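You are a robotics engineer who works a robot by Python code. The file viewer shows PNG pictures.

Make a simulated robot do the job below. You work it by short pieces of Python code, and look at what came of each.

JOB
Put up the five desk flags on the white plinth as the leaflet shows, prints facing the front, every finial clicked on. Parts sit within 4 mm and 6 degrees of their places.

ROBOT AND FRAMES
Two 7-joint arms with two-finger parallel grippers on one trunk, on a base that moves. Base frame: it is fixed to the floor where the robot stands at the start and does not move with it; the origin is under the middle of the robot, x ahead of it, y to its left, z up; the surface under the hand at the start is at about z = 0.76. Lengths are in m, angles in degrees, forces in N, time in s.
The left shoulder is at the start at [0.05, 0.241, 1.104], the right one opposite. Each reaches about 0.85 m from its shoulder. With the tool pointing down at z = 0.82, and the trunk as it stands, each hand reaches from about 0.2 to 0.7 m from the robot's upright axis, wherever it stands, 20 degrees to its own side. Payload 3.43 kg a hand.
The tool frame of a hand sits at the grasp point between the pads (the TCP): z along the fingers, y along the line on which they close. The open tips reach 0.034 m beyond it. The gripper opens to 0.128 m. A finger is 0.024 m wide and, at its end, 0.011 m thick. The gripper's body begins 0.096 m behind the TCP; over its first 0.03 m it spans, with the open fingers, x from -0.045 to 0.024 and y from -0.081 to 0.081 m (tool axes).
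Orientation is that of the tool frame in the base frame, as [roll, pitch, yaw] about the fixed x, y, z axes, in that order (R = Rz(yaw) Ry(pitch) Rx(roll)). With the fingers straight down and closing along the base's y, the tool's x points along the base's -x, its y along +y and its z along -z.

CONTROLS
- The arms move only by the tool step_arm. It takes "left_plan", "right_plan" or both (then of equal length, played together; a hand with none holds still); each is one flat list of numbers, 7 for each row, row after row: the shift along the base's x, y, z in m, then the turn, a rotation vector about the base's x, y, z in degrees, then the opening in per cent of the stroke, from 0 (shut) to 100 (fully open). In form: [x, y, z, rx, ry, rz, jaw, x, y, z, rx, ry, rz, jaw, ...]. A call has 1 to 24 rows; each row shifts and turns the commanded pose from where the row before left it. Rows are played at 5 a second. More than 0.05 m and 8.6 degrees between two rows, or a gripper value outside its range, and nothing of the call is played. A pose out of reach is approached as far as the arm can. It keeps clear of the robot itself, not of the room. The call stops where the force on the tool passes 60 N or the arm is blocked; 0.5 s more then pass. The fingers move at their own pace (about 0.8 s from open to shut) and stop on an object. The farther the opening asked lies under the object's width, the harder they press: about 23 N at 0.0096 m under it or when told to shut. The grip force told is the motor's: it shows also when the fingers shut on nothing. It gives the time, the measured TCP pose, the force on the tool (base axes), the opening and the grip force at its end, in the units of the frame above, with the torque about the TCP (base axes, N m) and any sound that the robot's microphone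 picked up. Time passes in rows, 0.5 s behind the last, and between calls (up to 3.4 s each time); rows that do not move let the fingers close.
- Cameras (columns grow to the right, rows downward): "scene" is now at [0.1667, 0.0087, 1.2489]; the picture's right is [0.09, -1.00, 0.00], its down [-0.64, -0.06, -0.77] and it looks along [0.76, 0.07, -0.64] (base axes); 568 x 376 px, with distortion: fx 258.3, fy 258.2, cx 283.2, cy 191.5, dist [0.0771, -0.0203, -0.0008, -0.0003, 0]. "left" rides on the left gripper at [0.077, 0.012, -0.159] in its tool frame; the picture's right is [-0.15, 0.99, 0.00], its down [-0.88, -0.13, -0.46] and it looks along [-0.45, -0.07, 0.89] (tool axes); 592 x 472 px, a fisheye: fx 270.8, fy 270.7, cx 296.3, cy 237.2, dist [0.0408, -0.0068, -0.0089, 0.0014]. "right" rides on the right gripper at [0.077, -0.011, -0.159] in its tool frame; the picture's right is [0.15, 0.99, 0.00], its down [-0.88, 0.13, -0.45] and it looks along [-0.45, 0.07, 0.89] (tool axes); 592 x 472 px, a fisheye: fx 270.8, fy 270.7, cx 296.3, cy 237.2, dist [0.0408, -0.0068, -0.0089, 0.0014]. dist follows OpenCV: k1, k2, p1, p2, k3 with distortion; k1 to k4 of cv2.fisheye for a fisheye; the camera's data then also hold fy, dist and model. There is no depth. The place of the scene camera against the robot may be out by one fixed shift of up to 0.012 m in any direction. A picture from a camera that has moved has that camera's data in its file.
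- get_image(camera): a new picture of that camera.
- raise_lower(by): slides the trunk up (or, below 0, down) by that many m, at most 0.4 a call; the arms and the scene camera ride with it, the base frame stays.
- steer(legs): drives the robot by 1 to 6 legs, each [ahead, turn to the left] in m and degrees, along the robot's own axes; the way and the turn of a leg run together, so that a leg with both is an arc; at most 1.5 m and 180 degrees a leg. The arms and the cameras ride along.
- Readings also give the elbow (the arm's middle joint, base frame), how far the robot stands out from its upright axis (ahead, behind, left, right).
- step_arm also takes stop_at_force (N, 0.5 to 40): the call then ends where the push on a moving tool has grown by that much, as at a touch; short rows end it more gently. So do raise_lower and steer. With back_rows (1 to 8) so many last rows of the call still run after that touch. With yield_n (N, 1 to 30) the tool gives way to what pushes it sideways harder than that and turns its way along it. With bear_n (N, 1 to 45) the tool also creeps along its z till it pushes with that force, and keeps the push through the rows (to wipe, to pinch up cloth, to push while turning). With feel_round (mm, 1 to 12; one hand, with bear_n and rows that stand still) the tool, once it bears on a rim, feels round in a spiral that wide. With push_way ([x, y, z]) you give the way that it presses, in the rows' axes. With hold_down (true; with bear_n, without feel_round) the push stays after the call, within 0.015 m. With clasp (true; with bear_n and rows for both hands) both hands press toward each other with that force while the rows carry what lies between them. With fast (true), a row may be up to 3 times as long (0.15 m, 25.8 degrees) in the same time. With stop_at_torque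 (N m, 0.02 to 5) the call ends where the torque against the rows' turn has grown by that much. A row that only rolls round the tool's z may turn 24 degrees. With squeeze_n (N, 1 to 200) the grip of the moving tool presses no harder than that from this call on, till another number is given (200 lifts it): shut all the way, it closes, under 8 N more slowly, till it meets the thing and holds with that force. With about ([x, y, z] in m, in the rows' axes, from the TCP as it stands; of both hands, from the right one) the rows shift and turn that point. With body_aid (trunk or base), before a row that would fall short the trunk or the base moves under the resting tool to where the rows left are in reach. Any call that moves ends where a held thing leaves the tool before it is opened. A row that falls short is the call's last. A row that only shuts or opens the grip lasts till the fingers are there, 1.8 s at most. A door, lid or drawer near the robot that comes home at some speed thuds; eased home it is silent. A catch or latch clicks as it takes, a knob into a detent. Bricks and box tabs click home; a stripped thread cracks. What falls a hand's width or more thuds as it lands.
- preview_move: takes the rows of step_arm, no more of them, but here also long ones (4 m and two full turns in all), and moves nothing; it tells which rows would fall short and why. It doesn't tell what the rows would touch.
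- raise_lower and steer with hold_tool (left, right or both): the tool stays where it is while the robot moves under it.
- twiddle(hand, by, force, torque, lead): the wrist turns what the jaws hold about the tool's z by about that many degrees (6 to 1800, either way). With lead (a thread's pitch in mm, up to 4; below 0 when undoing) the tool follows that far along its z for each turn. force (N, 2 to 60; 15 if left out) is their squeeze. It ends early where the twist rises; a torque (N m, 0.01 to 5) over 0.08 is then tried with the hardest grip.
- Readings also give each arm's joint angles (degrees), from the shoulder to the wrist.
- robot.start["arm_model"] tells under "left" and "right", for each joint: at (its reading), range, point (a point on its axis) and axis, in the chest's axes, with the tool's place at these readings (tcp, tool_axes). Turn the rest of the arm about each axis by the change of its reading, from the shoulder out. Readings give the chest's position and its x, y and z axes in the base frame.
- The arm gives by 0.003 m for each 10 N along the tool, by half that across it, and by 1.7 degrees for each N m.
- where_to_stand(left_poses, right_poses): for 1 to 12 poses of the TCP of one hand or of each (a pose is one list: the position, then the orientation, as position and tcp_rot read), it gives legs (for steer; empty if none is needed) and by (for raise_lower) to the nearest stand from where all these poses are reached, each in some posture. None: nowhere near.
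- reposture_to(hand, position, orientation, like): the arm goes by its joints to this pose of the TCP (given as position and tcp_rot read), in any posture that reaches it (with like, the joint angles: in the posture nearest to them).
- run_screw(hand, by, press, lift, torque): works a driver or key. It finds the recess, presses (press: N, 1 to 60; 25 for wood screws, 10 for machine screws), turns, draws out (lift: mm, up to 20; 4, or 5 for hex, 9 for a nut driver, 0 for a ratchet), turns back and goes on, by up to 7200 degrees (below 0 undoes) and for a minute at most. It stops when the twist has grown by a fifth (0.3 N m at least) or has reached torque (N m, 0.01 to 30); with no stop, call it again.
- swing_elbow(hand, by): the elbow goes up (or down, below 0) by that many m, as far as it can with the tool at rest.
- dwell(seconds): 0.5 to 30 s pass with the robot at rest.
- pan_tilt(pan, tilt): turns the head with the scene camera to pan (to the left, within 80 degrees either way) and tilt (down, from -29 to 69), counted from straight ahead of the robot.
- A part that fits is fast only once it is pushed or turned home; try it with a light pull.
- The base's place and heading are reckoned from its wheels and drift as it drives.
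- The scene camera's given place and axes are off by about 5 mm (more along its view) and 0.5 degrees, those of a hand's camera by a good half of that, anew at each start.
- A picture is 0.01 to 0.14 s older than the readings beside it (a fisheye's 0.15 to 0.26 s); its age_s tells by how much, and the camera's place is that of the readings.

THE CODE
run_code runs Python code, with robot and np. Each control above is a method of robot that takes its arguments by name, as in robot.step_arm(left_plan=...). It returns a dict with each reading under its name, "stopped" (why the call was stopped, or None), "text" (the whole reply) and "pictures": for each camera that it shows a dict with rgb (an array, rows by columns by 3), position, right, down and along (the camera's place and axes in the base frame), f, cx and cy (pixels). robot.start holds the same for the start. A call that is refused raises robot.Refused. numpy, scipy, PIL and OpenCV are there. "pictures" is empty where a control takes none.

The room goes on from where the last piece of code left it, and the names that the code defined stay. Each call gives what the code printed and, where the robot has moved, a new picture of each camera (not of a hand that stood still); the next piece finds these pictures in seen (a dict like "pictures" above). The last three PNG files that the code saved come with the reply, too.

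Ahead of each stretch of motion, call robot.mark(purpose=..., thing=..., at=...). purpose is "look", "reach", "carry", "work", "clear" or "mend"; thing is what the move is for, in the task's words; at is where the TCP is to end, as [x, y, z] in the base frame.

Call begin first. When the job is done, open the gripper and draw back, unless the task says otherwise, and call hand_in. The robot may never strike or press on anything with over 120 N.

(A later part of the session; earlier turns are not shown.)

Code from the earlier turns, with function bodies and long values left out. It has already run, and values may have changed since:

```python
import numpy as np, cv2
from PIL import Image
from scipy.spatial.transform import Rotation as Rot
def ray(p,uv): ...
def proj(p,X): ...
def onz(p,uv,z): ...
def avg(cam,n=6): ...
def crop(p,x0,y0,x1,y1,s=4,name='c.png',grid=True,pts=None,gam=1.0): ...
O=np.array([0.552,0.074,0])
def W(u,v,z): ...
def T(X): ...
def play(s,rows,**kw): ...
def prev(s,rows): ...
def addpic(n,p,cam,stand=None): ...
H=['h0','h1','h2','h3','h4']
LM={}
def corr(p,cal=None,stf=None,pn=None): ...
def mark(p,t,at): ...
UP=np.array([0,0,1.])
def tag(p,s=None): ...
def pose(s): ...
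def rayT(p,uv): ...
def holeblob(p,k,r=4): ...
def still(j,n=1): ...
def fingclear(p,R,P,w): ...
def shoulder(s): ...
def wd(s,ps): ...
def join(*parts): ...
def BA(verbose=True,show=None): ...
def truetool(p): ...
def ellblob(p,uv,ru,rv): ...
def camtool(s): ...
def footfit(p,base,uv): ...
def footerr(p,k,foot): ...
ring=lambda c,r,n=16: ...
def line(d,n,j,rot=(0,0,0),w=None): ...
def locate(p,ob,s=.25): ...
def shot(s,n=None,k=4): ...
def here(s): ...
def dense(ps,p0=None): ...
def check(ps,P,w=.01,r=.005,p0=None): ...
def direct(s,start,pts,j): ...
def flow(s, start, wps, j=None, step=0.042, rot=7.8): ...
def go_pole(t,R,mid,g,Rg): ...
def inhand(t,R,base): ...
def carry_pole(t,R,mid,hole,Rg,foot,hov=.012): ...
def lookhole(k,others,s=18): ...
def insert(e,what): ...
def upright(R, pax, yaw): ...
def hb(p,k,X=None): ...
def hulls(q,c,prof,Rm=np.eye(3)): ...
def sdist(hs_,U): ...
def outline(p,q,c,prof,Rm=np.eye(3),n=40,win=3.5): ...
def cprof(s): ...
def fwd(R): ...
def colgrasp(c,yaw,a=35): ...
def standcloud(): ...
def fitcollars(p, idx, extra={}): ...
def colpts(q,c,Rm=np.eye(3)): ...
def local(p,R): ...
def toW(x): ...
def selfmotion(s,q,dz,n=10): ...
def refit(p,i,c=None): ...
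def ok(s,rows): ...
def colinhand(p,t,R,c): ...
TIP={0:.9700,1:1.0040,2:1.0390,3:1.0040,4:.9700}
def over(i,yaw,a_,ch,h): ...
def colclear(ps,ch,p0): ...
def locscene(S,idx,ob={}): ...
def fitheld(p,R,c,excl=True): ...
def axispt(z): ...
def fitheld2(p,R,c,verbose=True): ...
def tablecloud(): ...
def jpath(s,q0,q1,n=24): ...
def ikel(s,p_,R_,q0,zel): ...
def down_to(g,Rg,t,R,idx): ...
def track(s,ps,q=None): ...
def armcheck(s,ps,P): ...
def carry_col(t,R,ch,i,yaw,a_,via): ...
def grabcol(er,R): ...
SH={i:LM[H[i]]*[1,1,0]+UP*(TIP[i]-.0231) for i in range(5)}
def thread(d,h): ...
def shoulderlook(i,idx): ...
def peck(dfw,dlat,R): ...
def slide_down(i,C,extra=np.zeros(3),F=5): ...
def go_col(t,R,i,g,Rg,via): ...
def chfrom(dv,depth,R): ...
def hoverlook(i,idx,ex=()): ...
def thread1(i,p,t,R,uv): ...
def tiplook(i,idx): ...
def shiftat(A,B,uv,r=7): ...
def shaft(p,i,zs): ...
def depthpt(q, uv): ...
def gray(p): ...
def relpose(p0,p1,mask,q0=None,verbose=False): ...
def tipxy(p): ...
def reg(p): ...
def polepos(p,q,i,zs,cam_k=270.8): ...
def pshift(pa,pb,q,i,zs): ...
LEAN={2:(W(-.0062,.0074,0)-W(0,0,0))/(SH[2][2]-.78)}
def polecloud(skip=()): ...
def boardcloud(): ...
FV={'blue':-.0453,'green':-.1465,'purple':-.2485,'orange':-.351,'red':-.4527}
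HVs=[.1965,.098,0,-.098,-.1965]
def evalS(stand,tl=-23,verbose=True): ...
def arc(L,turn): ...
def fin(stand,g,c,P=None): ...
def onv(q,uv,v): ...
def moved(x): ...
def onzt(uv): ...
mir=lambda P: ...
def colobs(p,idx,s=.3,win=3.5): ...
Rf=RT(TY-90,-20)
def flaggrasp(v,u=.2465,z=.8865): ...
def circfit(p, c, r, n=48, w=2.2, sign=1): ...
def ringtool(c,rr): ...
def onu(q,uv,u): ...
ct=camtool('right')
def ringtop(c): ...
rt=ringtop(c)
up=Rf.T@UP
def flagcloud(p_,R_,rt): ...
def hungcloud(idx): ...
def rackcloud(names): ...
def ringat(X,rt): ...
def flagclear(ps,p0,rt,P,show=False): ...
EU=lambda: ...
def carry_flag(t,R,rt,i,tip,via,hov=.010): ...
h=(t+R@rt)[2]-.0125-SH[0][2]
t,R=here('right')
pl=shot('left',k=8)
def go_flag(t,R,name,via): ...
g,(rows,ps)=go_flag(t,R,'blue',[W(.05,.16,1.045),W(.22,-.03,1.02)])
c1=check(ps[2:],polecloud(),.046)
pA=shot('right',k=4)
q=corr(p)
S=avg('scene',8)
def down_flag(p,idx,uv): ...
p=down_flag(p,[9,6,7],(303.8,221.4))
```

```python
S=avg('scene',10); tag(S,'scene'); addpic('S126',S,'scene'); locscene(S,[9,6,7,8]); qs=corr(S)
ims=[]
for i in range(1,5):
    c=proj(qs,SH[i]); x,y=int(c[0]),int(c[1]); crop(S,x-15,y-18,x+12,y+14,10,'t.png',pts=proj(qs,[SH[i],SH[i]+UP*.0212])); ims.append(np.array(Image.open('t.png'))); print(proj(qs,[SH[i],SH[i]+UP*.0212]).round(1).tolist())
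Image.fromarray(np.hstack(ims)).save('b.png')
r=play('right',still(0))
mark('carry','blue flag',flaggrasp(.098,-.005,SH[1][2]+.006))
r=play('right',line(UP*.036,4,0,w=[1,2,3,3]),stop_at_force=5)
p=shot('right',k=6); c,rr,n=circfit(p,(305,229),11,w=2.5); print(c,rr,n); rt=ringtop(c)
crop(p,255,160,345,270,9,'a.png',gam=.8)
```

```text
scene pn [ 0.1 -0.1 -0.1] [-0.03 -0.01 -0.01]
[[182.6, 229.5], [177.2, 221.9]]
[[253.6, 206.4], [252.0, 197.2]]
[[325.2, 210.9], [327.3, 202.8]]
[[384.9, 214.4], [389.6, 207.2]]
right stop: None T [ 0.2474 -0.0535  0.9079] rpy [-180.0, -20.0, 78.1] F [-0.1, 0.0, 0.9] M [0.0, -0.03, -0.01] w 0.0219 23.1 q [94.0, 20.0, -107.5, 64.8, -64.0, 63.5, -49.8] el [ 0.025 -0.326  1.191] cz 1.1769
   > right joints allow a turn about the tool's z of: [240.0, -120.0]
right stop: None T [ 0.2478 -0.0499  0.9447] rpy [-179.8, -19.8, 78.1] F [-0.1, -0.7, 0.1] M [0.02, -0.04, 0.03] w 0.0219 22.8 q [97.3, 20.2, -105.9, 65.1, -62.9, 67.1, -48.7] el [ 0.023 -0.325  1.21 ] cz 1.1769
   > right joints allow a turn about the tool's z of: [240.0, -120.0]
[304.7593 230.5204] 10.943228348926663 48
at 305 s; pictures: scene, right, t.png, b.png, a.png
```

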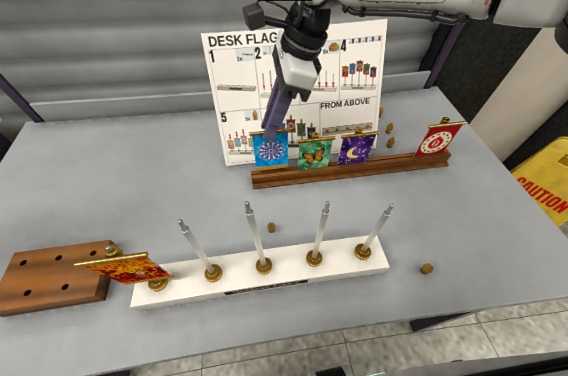

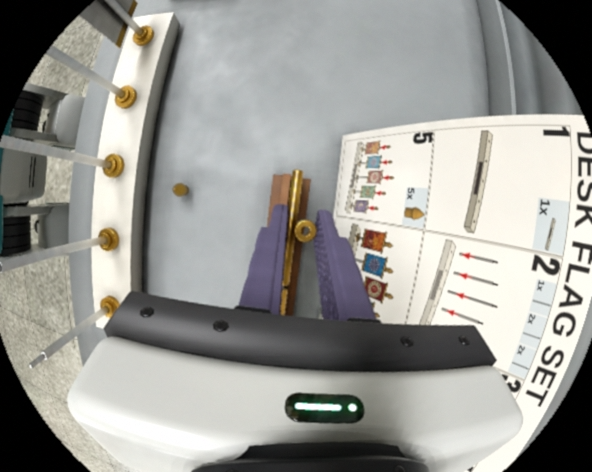

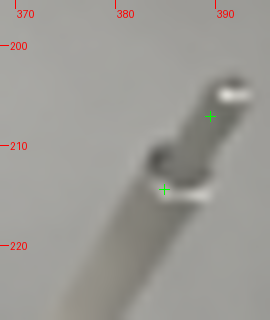

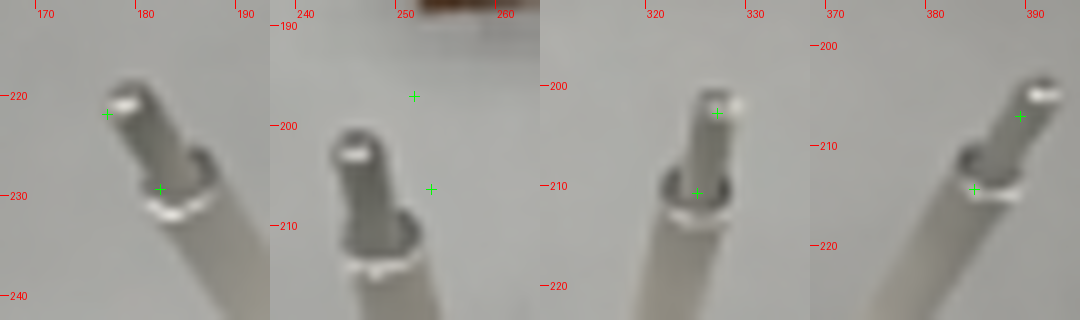

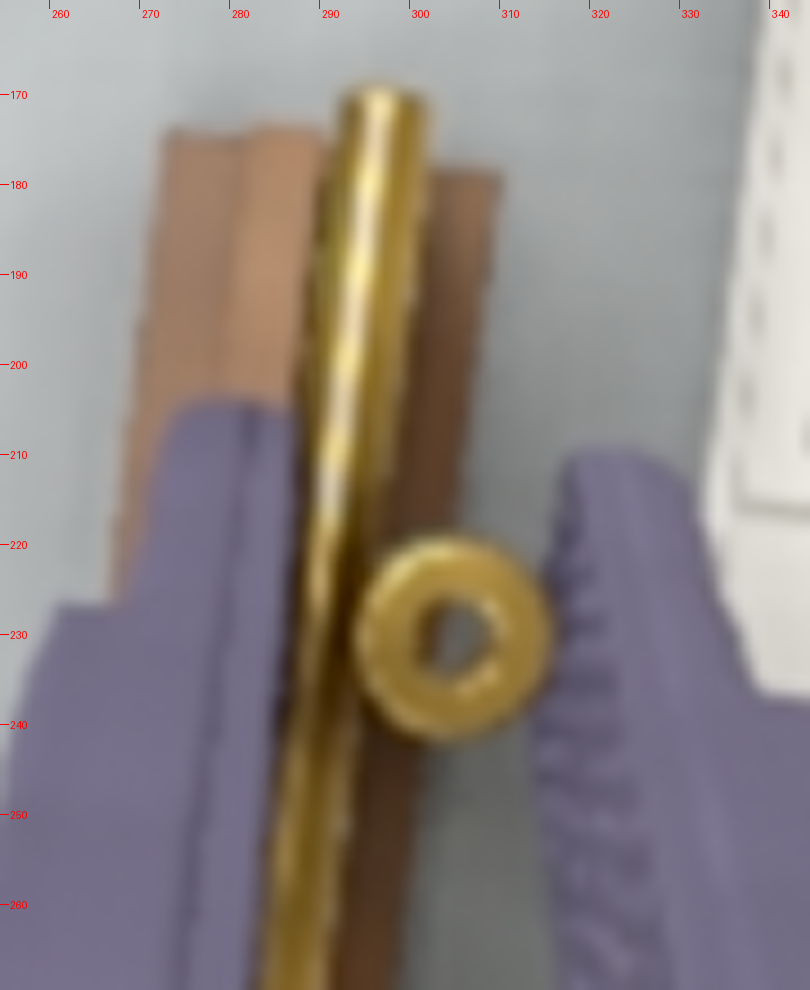

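```python
TP={}
for i,uv in{1:(179.6,220.8),2:(246.2,202.7),3:(327.2,202.4),4:(391.3,205.2)}.items():
    TP[i]=onz(qs,uv,SH[i][2]+.0205)*[1,1,0]+UP*TIP[i]; LEAN[i]=(TP[i]-LM[H[i]])*[1,1,0]/(TIP[i]-.78); print(i,T(TP[i]))
LEAN[0]=-EU()*.032
t,R=here('right'); rt=rt-up*.001
rows,ps=carry_flag(t,R,rt,1,TP[1],[W(.21,-.03,1.0),W(.075,.07,1.145)])
Pall=np.r_[polecloud(),hungcloud([0])-EU()*.005]
print(len(rows),np.linalg.norm(rows[:,:3],axis=1).max()); d=flagclear(ps,(t,R),rt,Pall); assert d[:-3].min()>.010
assert flagclear(ps,(t,R),rt,rackcloud(['green','purple','red'])).min()>.012
check(ps[:-3],Pall,.022,p0=(t,R)); armcheck('right',ps,Pall)
ok('right',rows); r=play('right',rows)
def tipview(tip):
    p=shot('right',k=8); q=corr(p); t,R=here('right'); h=(t+R@rt)[2]-tip[2]
    e=proj(ct,rt-up*h); print('ring',T(t+R@rt),'expected tip px',e,'by pose',proj(q,tip))
    crop(p,285,205,325,250,18,'a.png',pts=[e],gam=.8)
    pl=shot('left',k=8); c=proj(corr(pl),tip); x,y=int(c[0]),int(c[1]); crop(pl,x-25,y-30,x+25,y+30,12,'c.png',gam=.8); return p
p=tipview(TP[1])
```

```text
1 [0.0016 0.0957 1.004 ]
2 [-0.0065  0.0075  1.039 ]
3 [ 0.0011 -0.0984  1.004 ]
4 [ 0.0033 -0.2006  0.97  ]
15 0.04567665054510593
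flag clear [230, 209, 184, 160, 133, 102, 72, 40, 17, 17, 20, 17, 11, 5, 5]
flag clear [19, 23, 45, 75, 113, 155, 198, 242, 285, 319, 324, 312, 300, 294, 294]
hand clear 0.120 at 11.8, finger clear 0.044 at 11.8, rows 12
arm clear 0.177 at 13.8 end q [ 122.   12. -104.  110.  -63.   55.    2.] elbow [-0.009 -0.283  1.334]
right stop: None T [-0.0004  0.0837  1.043 ] rpy [-179.9, -20.0, 78.6] F [-0.5, -0.7, -0.9] M [0.01, -0.03, 0.01] w 0.0219 22.9 q [122.2, 12.6, -104.4, 109.9, -62.2, 54.4, 1.5] el [-0.007 -0.289  1.339] cz 1.1766
   > right joints allow a turn about the tool's z of: [230.0, -180.0]
ring [0.0025 0.0909 1.0252] expected tip px [302.6861 227.7822] by pose [302.5227 223.5924]
at 308 s; pictures: scene, right, a.png, c.png
```

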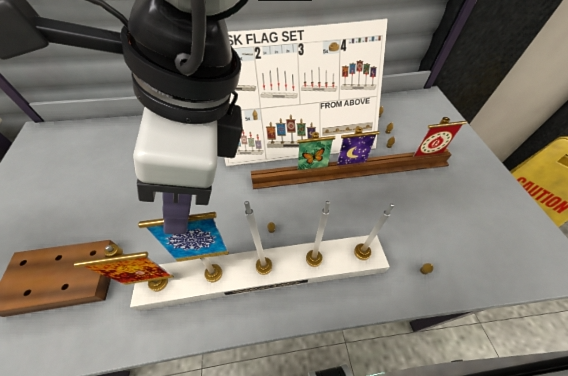

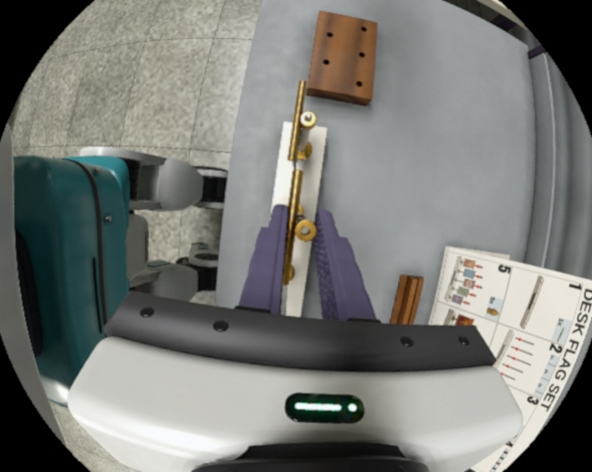

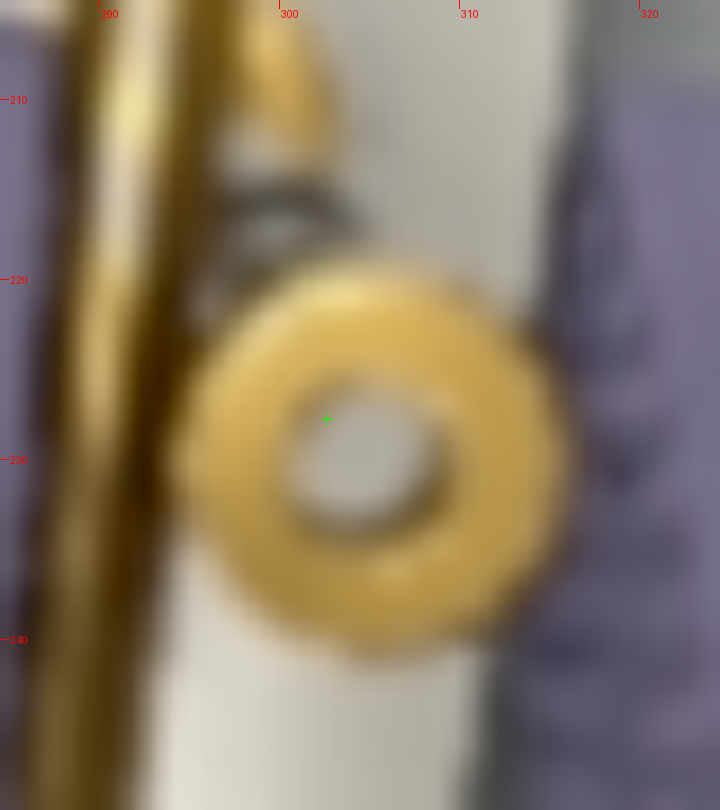

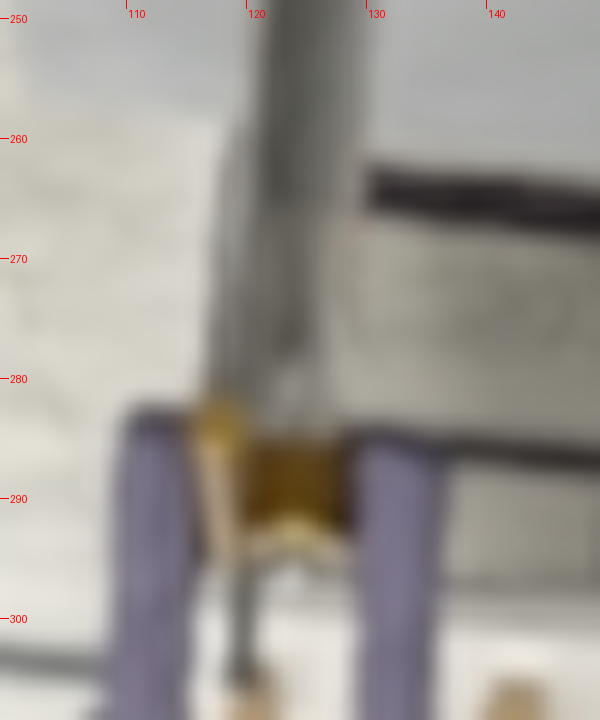

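```python
t,R=here('right')
def offs(uv,below):
    # offset (base frame) of a point seen at uv, lying so far below the ring's top, from the ring's axis
    d=ray(ct,uv); s=((rt-ct['position'])@up-below)/(d@up); X=ct['position']+d*s; return Rf@(X-rt)*[1,1,0]
d=offs((299.8,220.9),(t+R@rt)[2]-SH[1][2]); print(T(O+d),T(TP[1])-T(t+R@rt))
r=play('right',np.r_[line(d-UP*.003,2,0),still(0)])
p=tipview(TP[1])
```

```text
[-0.0016  0.0039  0.    ] [-0.0009  0.0047 -0.0212]
right stop: None T [-0.0037  0.0912  1.0395] rpy [-179.9, -20.0, 78.6] F [0.2, 0.7, 0.4] M [0.0, -0.04, 0.01] w 0.0219 23.0 q [122.1, 11.3, -104.5, 109.5, -62.6, 53.9, 2.4] el [-0.013 -0.282  1.338] cz 1.1766
   > right joints allow a turn about the tool's z of: [230.0, -180.0]
ring [-0.0009  0.0968  1.0224] expected tip px [302.9281 228.1017] by pose [306.1732 229.6678]
at 309 s; pictures: scene, right, a.png, c.png
```

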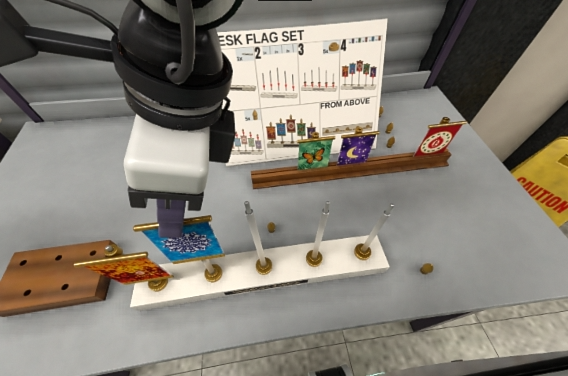

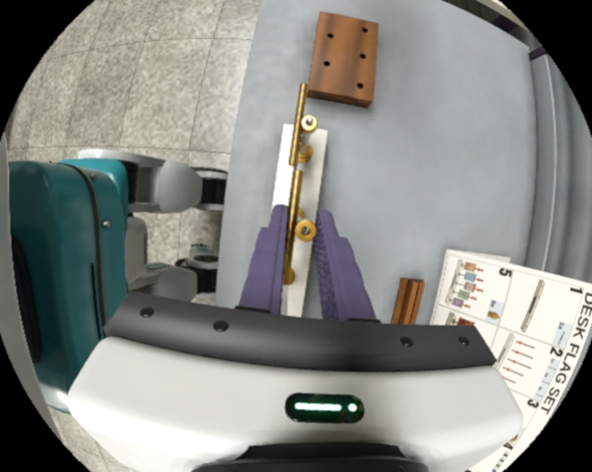

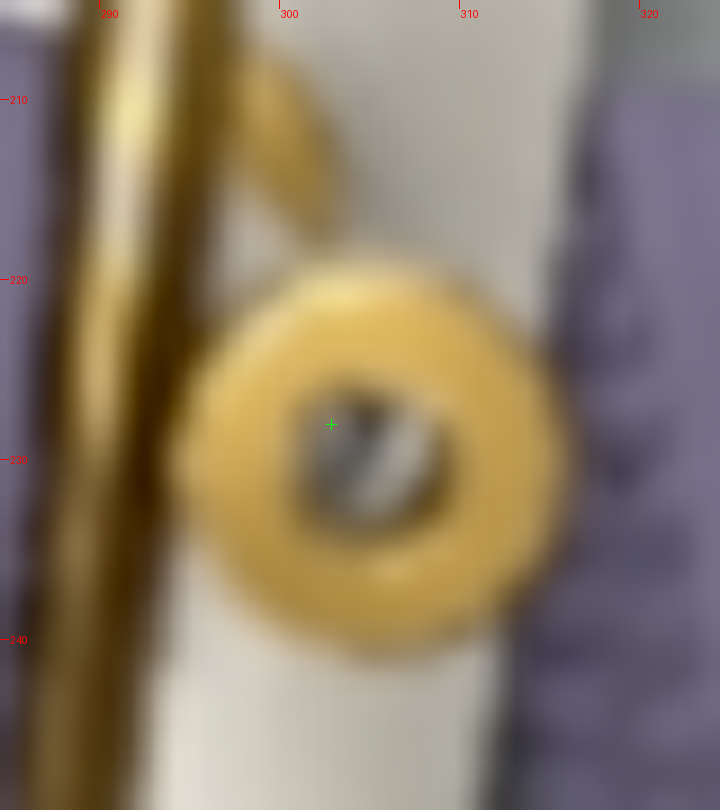

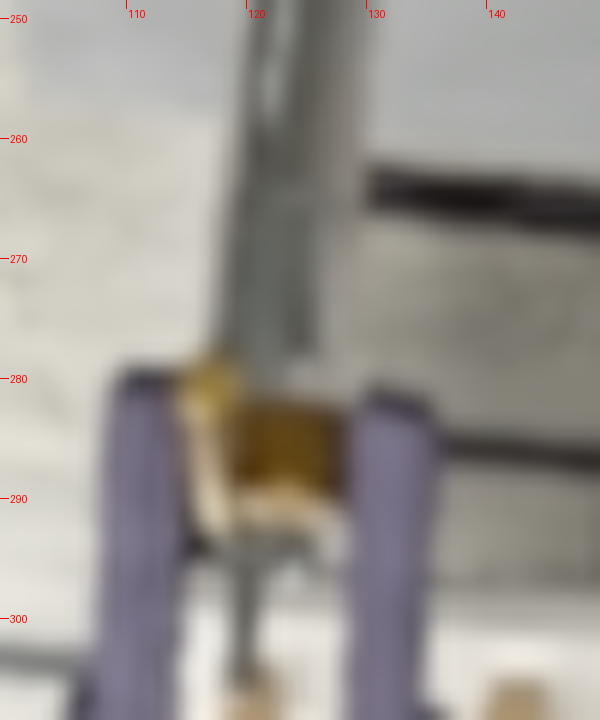

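```python
EV=lambda:W(0,1,0)-W(0,0,0)
def seat(i,d,name):
    t,R=here('right'); h=(t+R@rt)[2]-.0125-SH[i][2]; g1=h-.0231-.002
    rows=np.r_[line(-UP*g1+d,1,0),line(-UP*.010,3,0),line(-UP*(h-g1-.010-.004)+(SH[i]-t-R@rt-d)*[1,1,0],2,0),line(-UP*.007,3,0)]; ok('right',rows)
    mark('work',name+' flag onto its pole',t-UP*h); r=play('right',rows,stop_at_force=3)
    t,R=here('right'); print(T(t+R@rt)-[0,0,.0125],SH[i][2])
    p=shot('right',k=6); crop(p,265,150,345,280,8,'a.png',gam=.8)
    pl=shot('left',k=8); c=proj(corr(pl),SH[i]); x,y=int(c[0]),int(c[1]); crop(pl,x-25,y-30,x+25,y+30,12,'c.png',gam=.8); return t,R
t,R=seat(1,EU()*.0012-EV()*.0008,'blue')
```

```text
right stop: stopped in row 9 (right hand): the force on the tool changed by as much as was asked; the commanded pose now lies on the row's line, as far along as the tool got T [-0.0023  0.0932  1.0106] rpy [-179.9, -20.0, 78.6] F [-0.6, -0.1, 1.0] M [-0.02, -0.01, -0.01] w 0.0219 23.2 q [119.9, 10.0, -107.3, 110.3, -66.4, 50.5, 4.1] el [-0.001 -0.276  1.325] cz 1.1766
   > right joints allow a turn about the tool's z of: [230.0, -180.0]
   > stopped in row 9 (right hand): the force on the tool changed by as much as was asked; the commanded pose now lies on the row's line, as far along as the tool got
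[0.0006 0.0985 0.9813] 0.9809
at 311 s; pictures: scene, right, a.png, c.png
```

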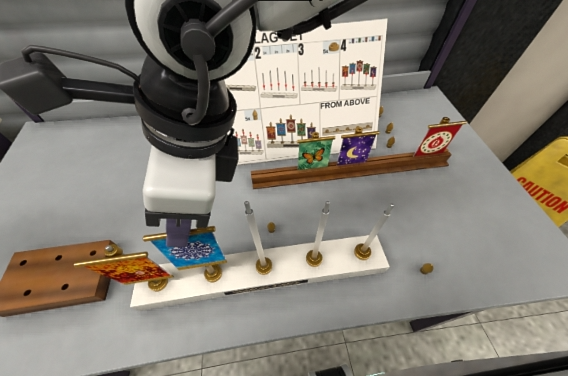

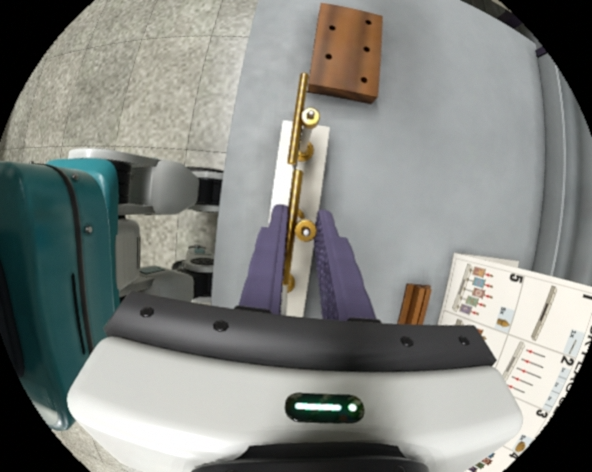

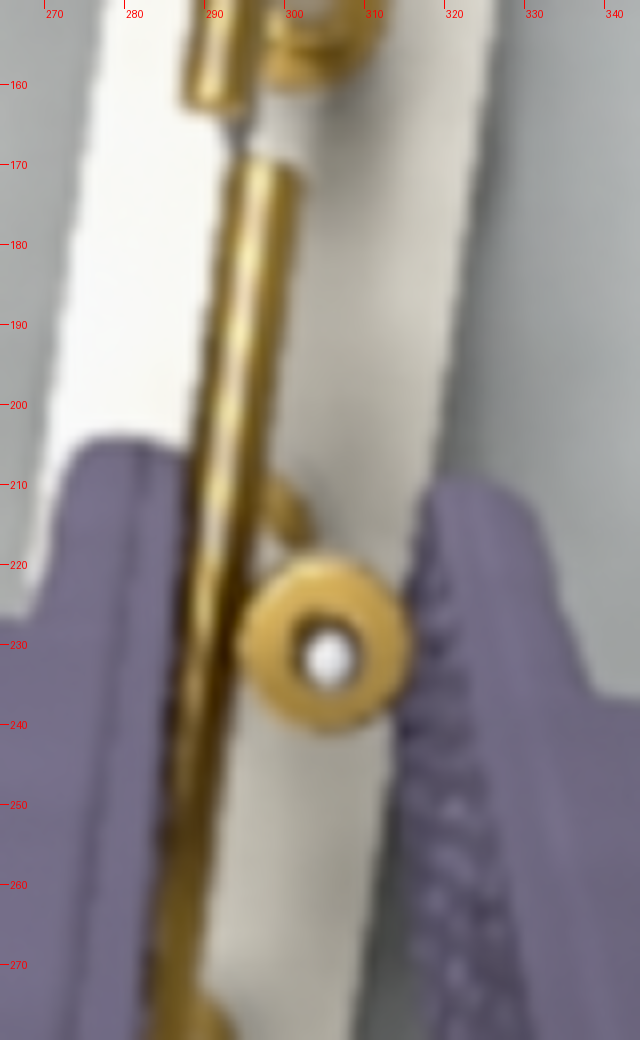

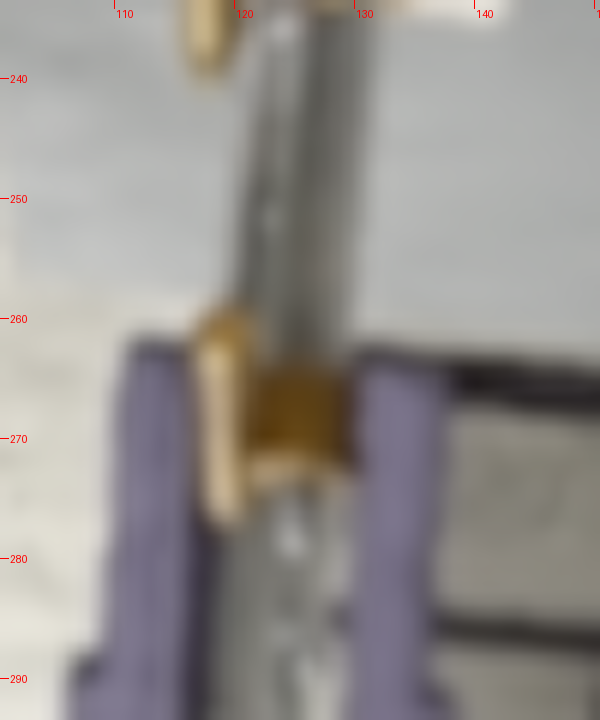

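```python
FV['red']=-.4535
g,(rows,ps)=go_flag(t,R,'red',[W(.05,.075,1.075),W(.21,-.36,1.02)])
print(len(rows),wd('right',ps)); c1=check(ps[2:],polecloud(),.046); check(ps,boardcloud(),.046,p0=(t,R)); check(ps,rackcloud(['green','purple']),.046,p0=(t,R)); armcheck('right',ps,polecloud()); ok('right',rows); assert c1>.012
mark('clear','blue flag',t+UP*.04); r=play('right',np.r_[still(36),rows[:2]])
pA=shot('right',k=4); crop(pA,255,70,355,280,5,'b.png',gam=.8)
mark('reach','red flag',g); r=play('right',rows[2:])
p=shot('right',k=8); q=corr(p)
crop(p,250,130,350,240,9,'a.png',pts=proj(q,[W(.252,FV['red'],.891)]),gam=.8)
```

```text
20 [0.381 0.387 0.411 0.413 0.405 0.402 0.403 0.408 0.418 0.431 0.448 0.468 0.493 0.518 0.544 0.571 0.6   0.6   0.6   0.6  ]
hand clear 0.100 at 0.0, finger clear 0.031 at 0.0, rows 18
hand clear 0.170 at 19.2, finger clear 0.130 at 18.8, rows 20
hand clear 0.222 at 11.2, finger clear 0.103 at 12.8, rows 20
arm clear 0.147 at 0.0 end q [  95.   46. -109.   30.  -55.   90. -105.] elbow [-0.037 -0.447  1.189]
right stop: None T [-0.0037  0.0921  1.0539] rpy [-180.0, -20.0, 78.6] F [0.3, -0.1, -0.6] M [-0.05, -0.01, -0.02] w 0.0458 0.1 q [122.5, 11.5, -102.6, 108.7, -61.6, 55.9, 2.2] el [-0.012 -0.284  1.337] cz 1.1766
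   > right joints allow a turn about the tool's z of: [230.0, -180.0]
right stop: None T [ 0.2482 -0.4602  0.9483] rpy [179.8, -20.0, 78.9] F [0.6, 0.9, -0.1] M [-0.02, 0.0, -0.02] w 0.0458 0.1 q [94.5, 45.7, -107.3, 30.5, -56.8, 90.5, -105.0] el [-0.038 -0.448  1.187] cz 1.1748
   > right joints allow a turn about the tool's z of: [280.0, -60.0]
at 316 s; pictures: scene, right, b.png, a.png
```

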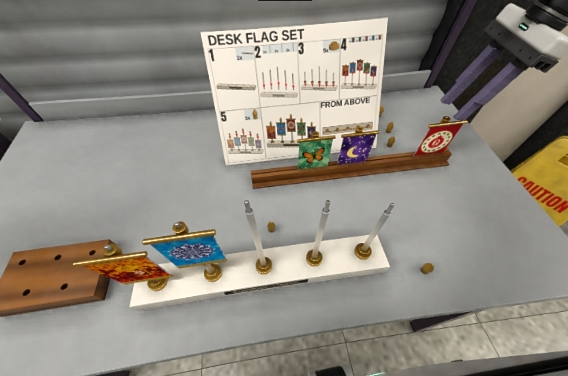

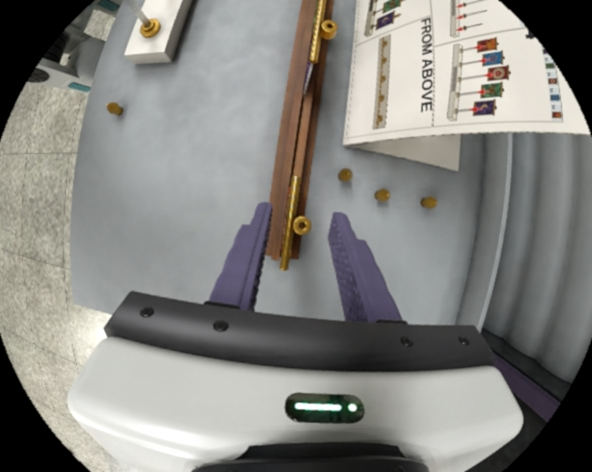

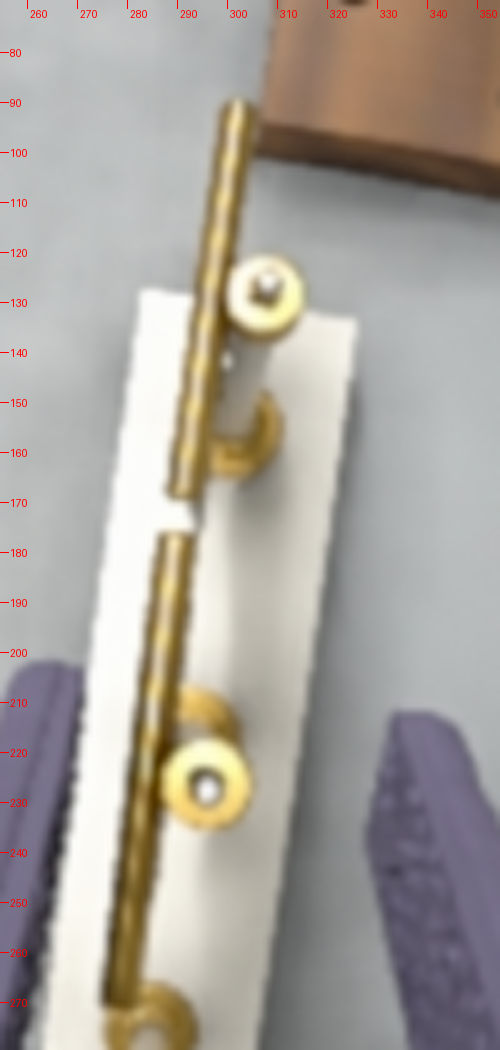

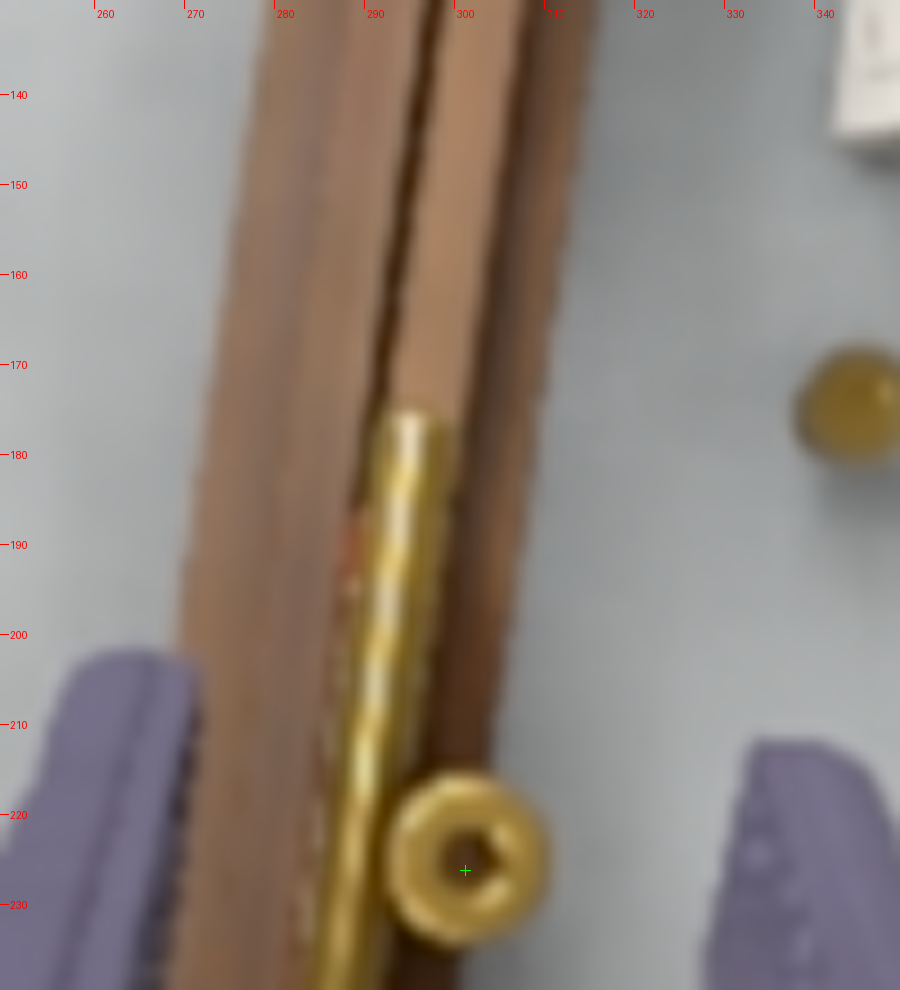

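```python
pRed=p
p=down_flag(p,[8],(301.6,225))
```

```text
pts [(8, 36, np.float64(0.17))] pn [-0.1 -0.2  0.9] [0.02 0.17 0.08]
ring [ 0.2512 -0.4528  0.8908] [301.0955 225.0241] 9.088696604193121 r mm 8.028287721661476
[-0.0017 -0.0008 -0.0413]
right stop: None T [ 0.2452 -0.4636  0.9057] rpy [179.7, -20.0, 78.8] F [-0.2, 0.9, -0.3] M [0.06, -0.01, -0.02] w 0.0458 0.1 q [89.4, 45.4, -106.3, 29.4, -56.1, 86.8, -107.1] el [-0.037 -0.448  1.17 ] cz 1.1748
   > right joints allow a turn about the tool's z of: [280.0, -60.0]
[307.9396 227.2379] 10.921669709860256 42
at 317 s; pictures: scene, right, a.png
```

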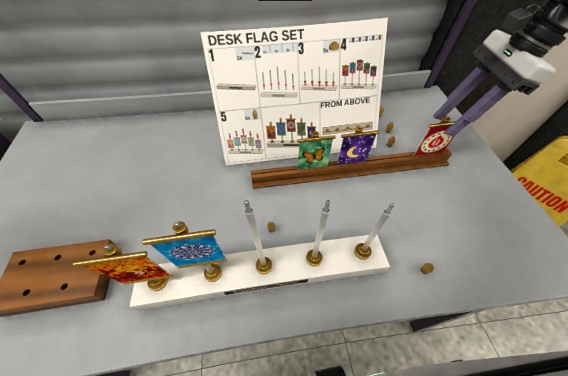

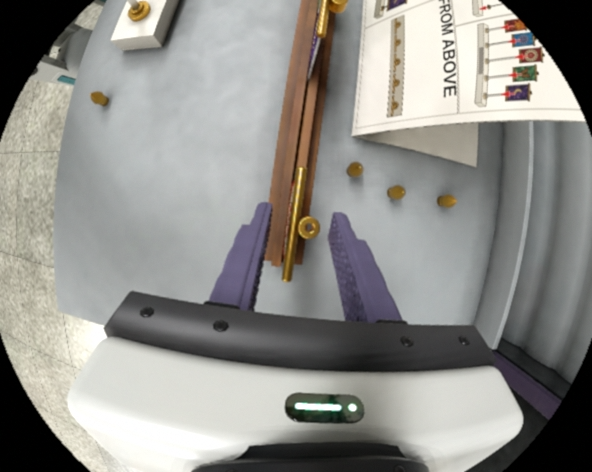

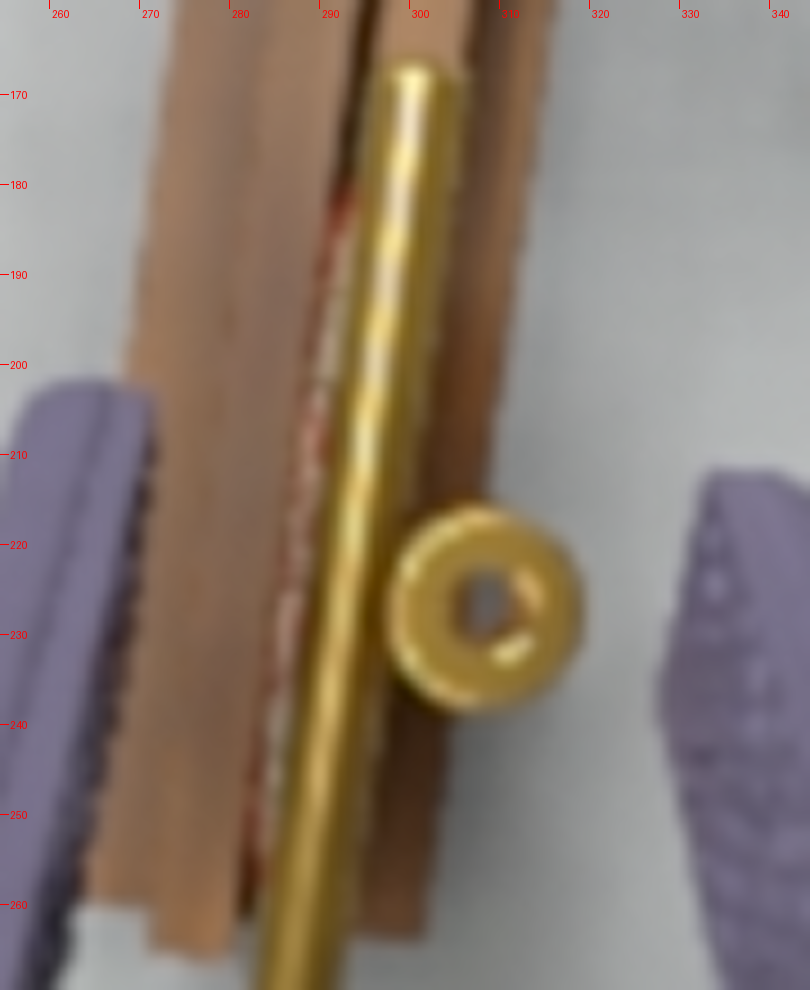

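```python
pRed2=p
def lift_flag(name,i):
    r=play('right',still(0))
    mark('carry',name+' flag',flaggrasp(HVs[i],-.005,SH[i][2]+.006))
    r=play('right',line(UP*.036,4,0,w=[1,2,3,3]),stop_at_force=5)
    p=shot('right',k=6); c,rr,n=circfit(p,(305,229),11,w=3); print(c,rr,n)
    crop(p,255,160,345,270,9,'a.png',gam=.8); return ringtop(c)
rt=lift_flag('red',2)
t,R=here('right'); LEAN[1]=-EU()*.032
rows,ps=carry_flag(t,R,rt,2,TP[2],[W(.21,-.41,1.0),W(.07,-.05,1.18)])
Pall=np.r_[polecloud(),hungcloud([0,1])-EU()*.006]
print(len(rows),np.linalg.norm(rows[:,:3],axis=1).max()); d=flagclear(ps,(t,R),rt,Pall)
flagclear(ps,(t,R),rt,rackcloud(['green','purple']))
check(ps[:-3],Pall,.022,p0=(t,R)); armcheck('right',ps,Pall); print(prev('right',rows))
```

```text
right stop: None T [ 0.2454 -0.4634  0.9058] rpy [179.6, -19.9, 78.9] F [-0.6, -0.8, -0.3] M [-0.01, -0.01, -0.01] w 0.0222 22.5 q [89.4, 45.4, -106.3, 29.4, -56.1, 86.8, -107.1] el [-0.037 -0.448  1.17 ] cz 1.1748
   > right joints allow a turn about the tool's z of: [280.0, -60.0]
right stop: None T [ 0.2487 -0.4619  0.9414] rpy [179.7, -20.1, 78.9] F [1.0, 0.6, -0.5] M [0.04, -0.01, 0.01] w 0.0222 23.4 q [93.8, 46.5, -106.3, 31.7, -57.6, 89.8, -104.8] el [-0.041 -0.452  1.182] cz 1.1748
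   > right joints allow a turn about the tool's z of: [280.0, -60.0]
[304.9831 227.2451] 11.195365933819447 48
21 0.044761296205266095
flag clear [307, 280, 250, 219, 188, 160, 137, 121, 107, 97, 82, 73, 60, 33, 18, 17, 20, 14, 7, 5, 5]
flag clear [114, 97, 79, 65, 64, 75, 95, 116, 137, 159, 182, 204, 226, 251, 281, 310, 311, 294, 277, 269, 269]
hand clear 0.172 at 17.8, finger clear 0.042 at 17.8, rows 18
arm clear 0.224 at 19.8 end q [ 127.   30. -102.  121.  -58.   61.   -4.] elbow [-0.043 -0.378  1.338]
every row is in reach
at 320 s; pictures: scene, right, a.png
```

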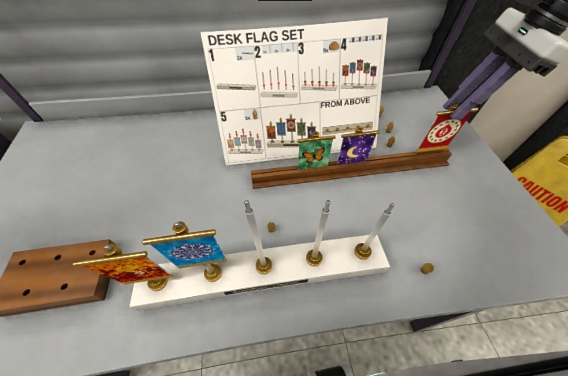

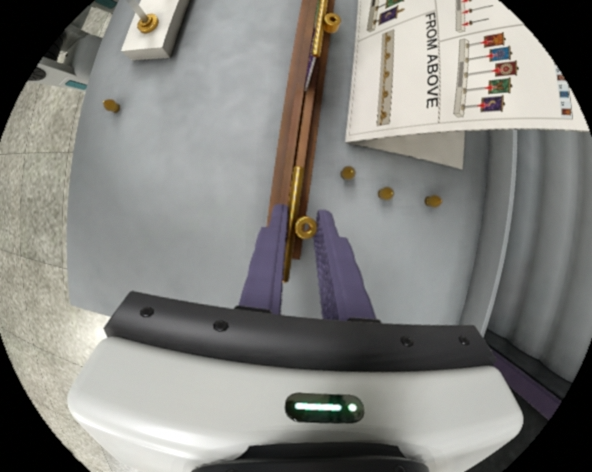

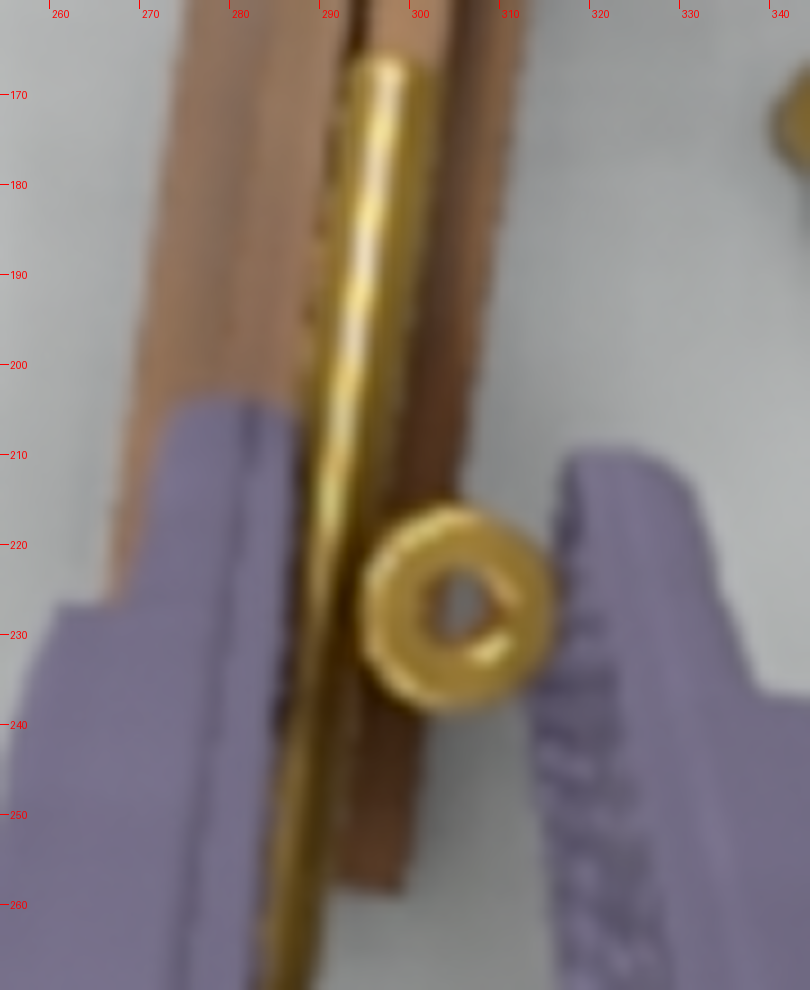

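```python
t=W(.247,-.4623,.9416)
rows,ps=carry_flag(t,R,rt,2,TP[2]-EV()*.005,[W(.21,-.41,1.0),W(.07,-.05,1.18)])
rows[-3,:3]+=EV()*.002; rows[-2,:3]+=EV()*.002
d=flagclear(ps,(t,R),rt,Pall); assert d[:-3].min()>.010
ok('right',rows); r=play('right',rows); p=tipview(TP[2])
```

```text
flag clear [307, 280, 250, 220, 189, 161, 138, 121, 108, 97, 82, 73, 62, 34, 17, 17, 20, 17, 11, 7, 7]
right stop: None T [-0.0102 -0.0044  1.0786] rpy [-179.9, -20.2, 78.7] F [0.2, 0.2, -0.2] M [-0.03, 0.04, 0.03] w 0.0222 23.3 q [128.4, 30.1, -104.5, 121.1, -56.6, 59.2, -5.0] el [-0.049 -0.382  1.348] cz 1.1772
   > right joints allow a turn about the tool's z of: [230.0, -180.0]
ring [-0.0073  0.0046  1.0635] expected tip px [302.6818 224.5991] by pose [304.0633 222.0936]
at 325 s; pictures: scene, right, a.png, c.png
```

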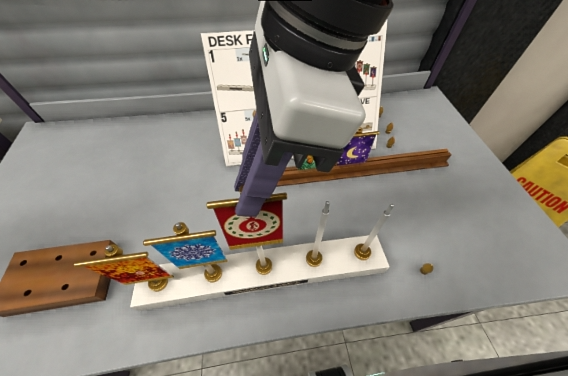

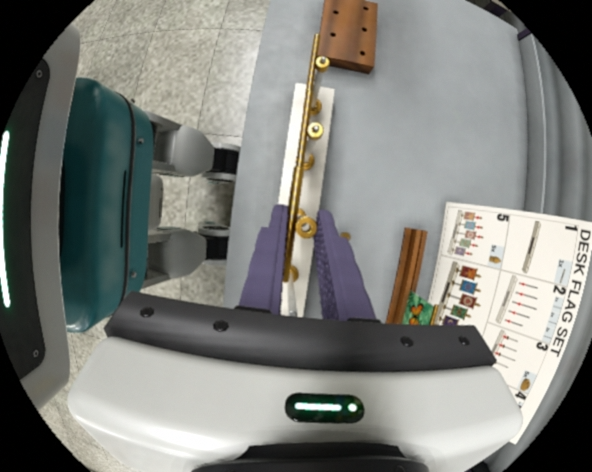

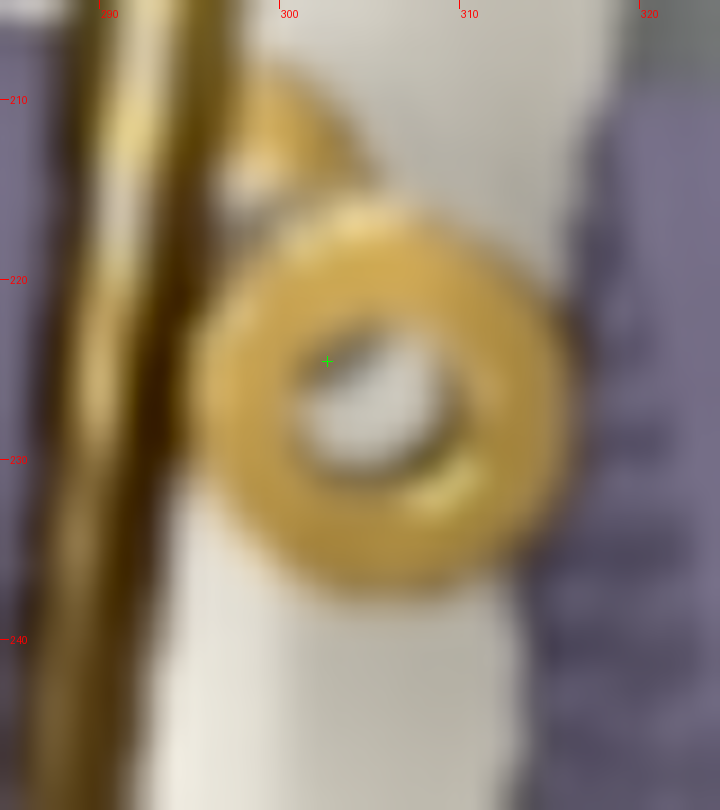

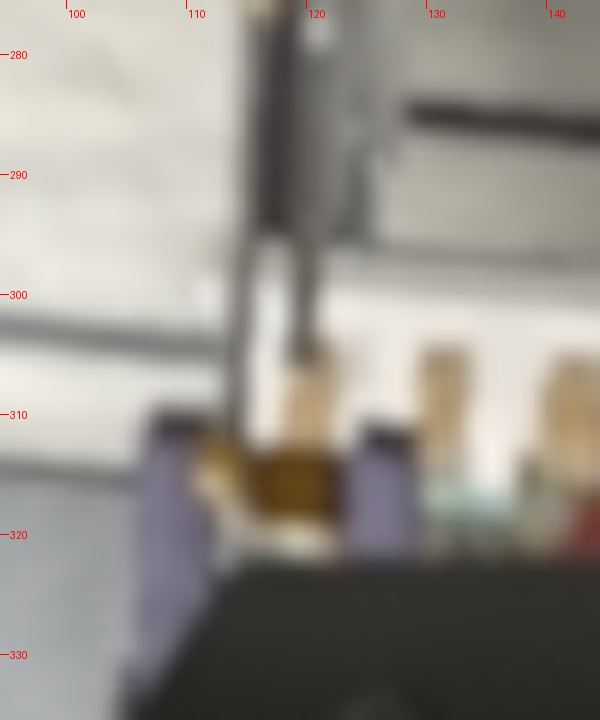

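```python
t,R=seat(2,EV()*.0018,'red')
```

```text
right stop: stopped in row 3 (right hand): the force on the tool changed by as much as was asked; the commanded pose now lies on the row's line, as far along as the tool got T [-0.0095 -0.0009  1.068 ] rpy [-179.9, -19.9, 78.7] F [0.2, 0.6, 0.1] M [-0.01, -0.03, 0.01] w 0.0222 22.9 q [127.4, 29.3, -105.3, 121.5, -58.2, 57.9, -4.2] el [-0.045 -0.375  1.341] cz 1.1771
   > right joints allow a turn about the tool's z of: [240.0, -180.0]
   > stopped in row 3 (right hand): the force on the tool changed by as much as was asked; the commanded pose now lies on the row's line, as far along as the tool got
[-0.0071  0.0073  1.0402] 1.0159
at 326 s; pictures: scene, right, a.png, c.png
```

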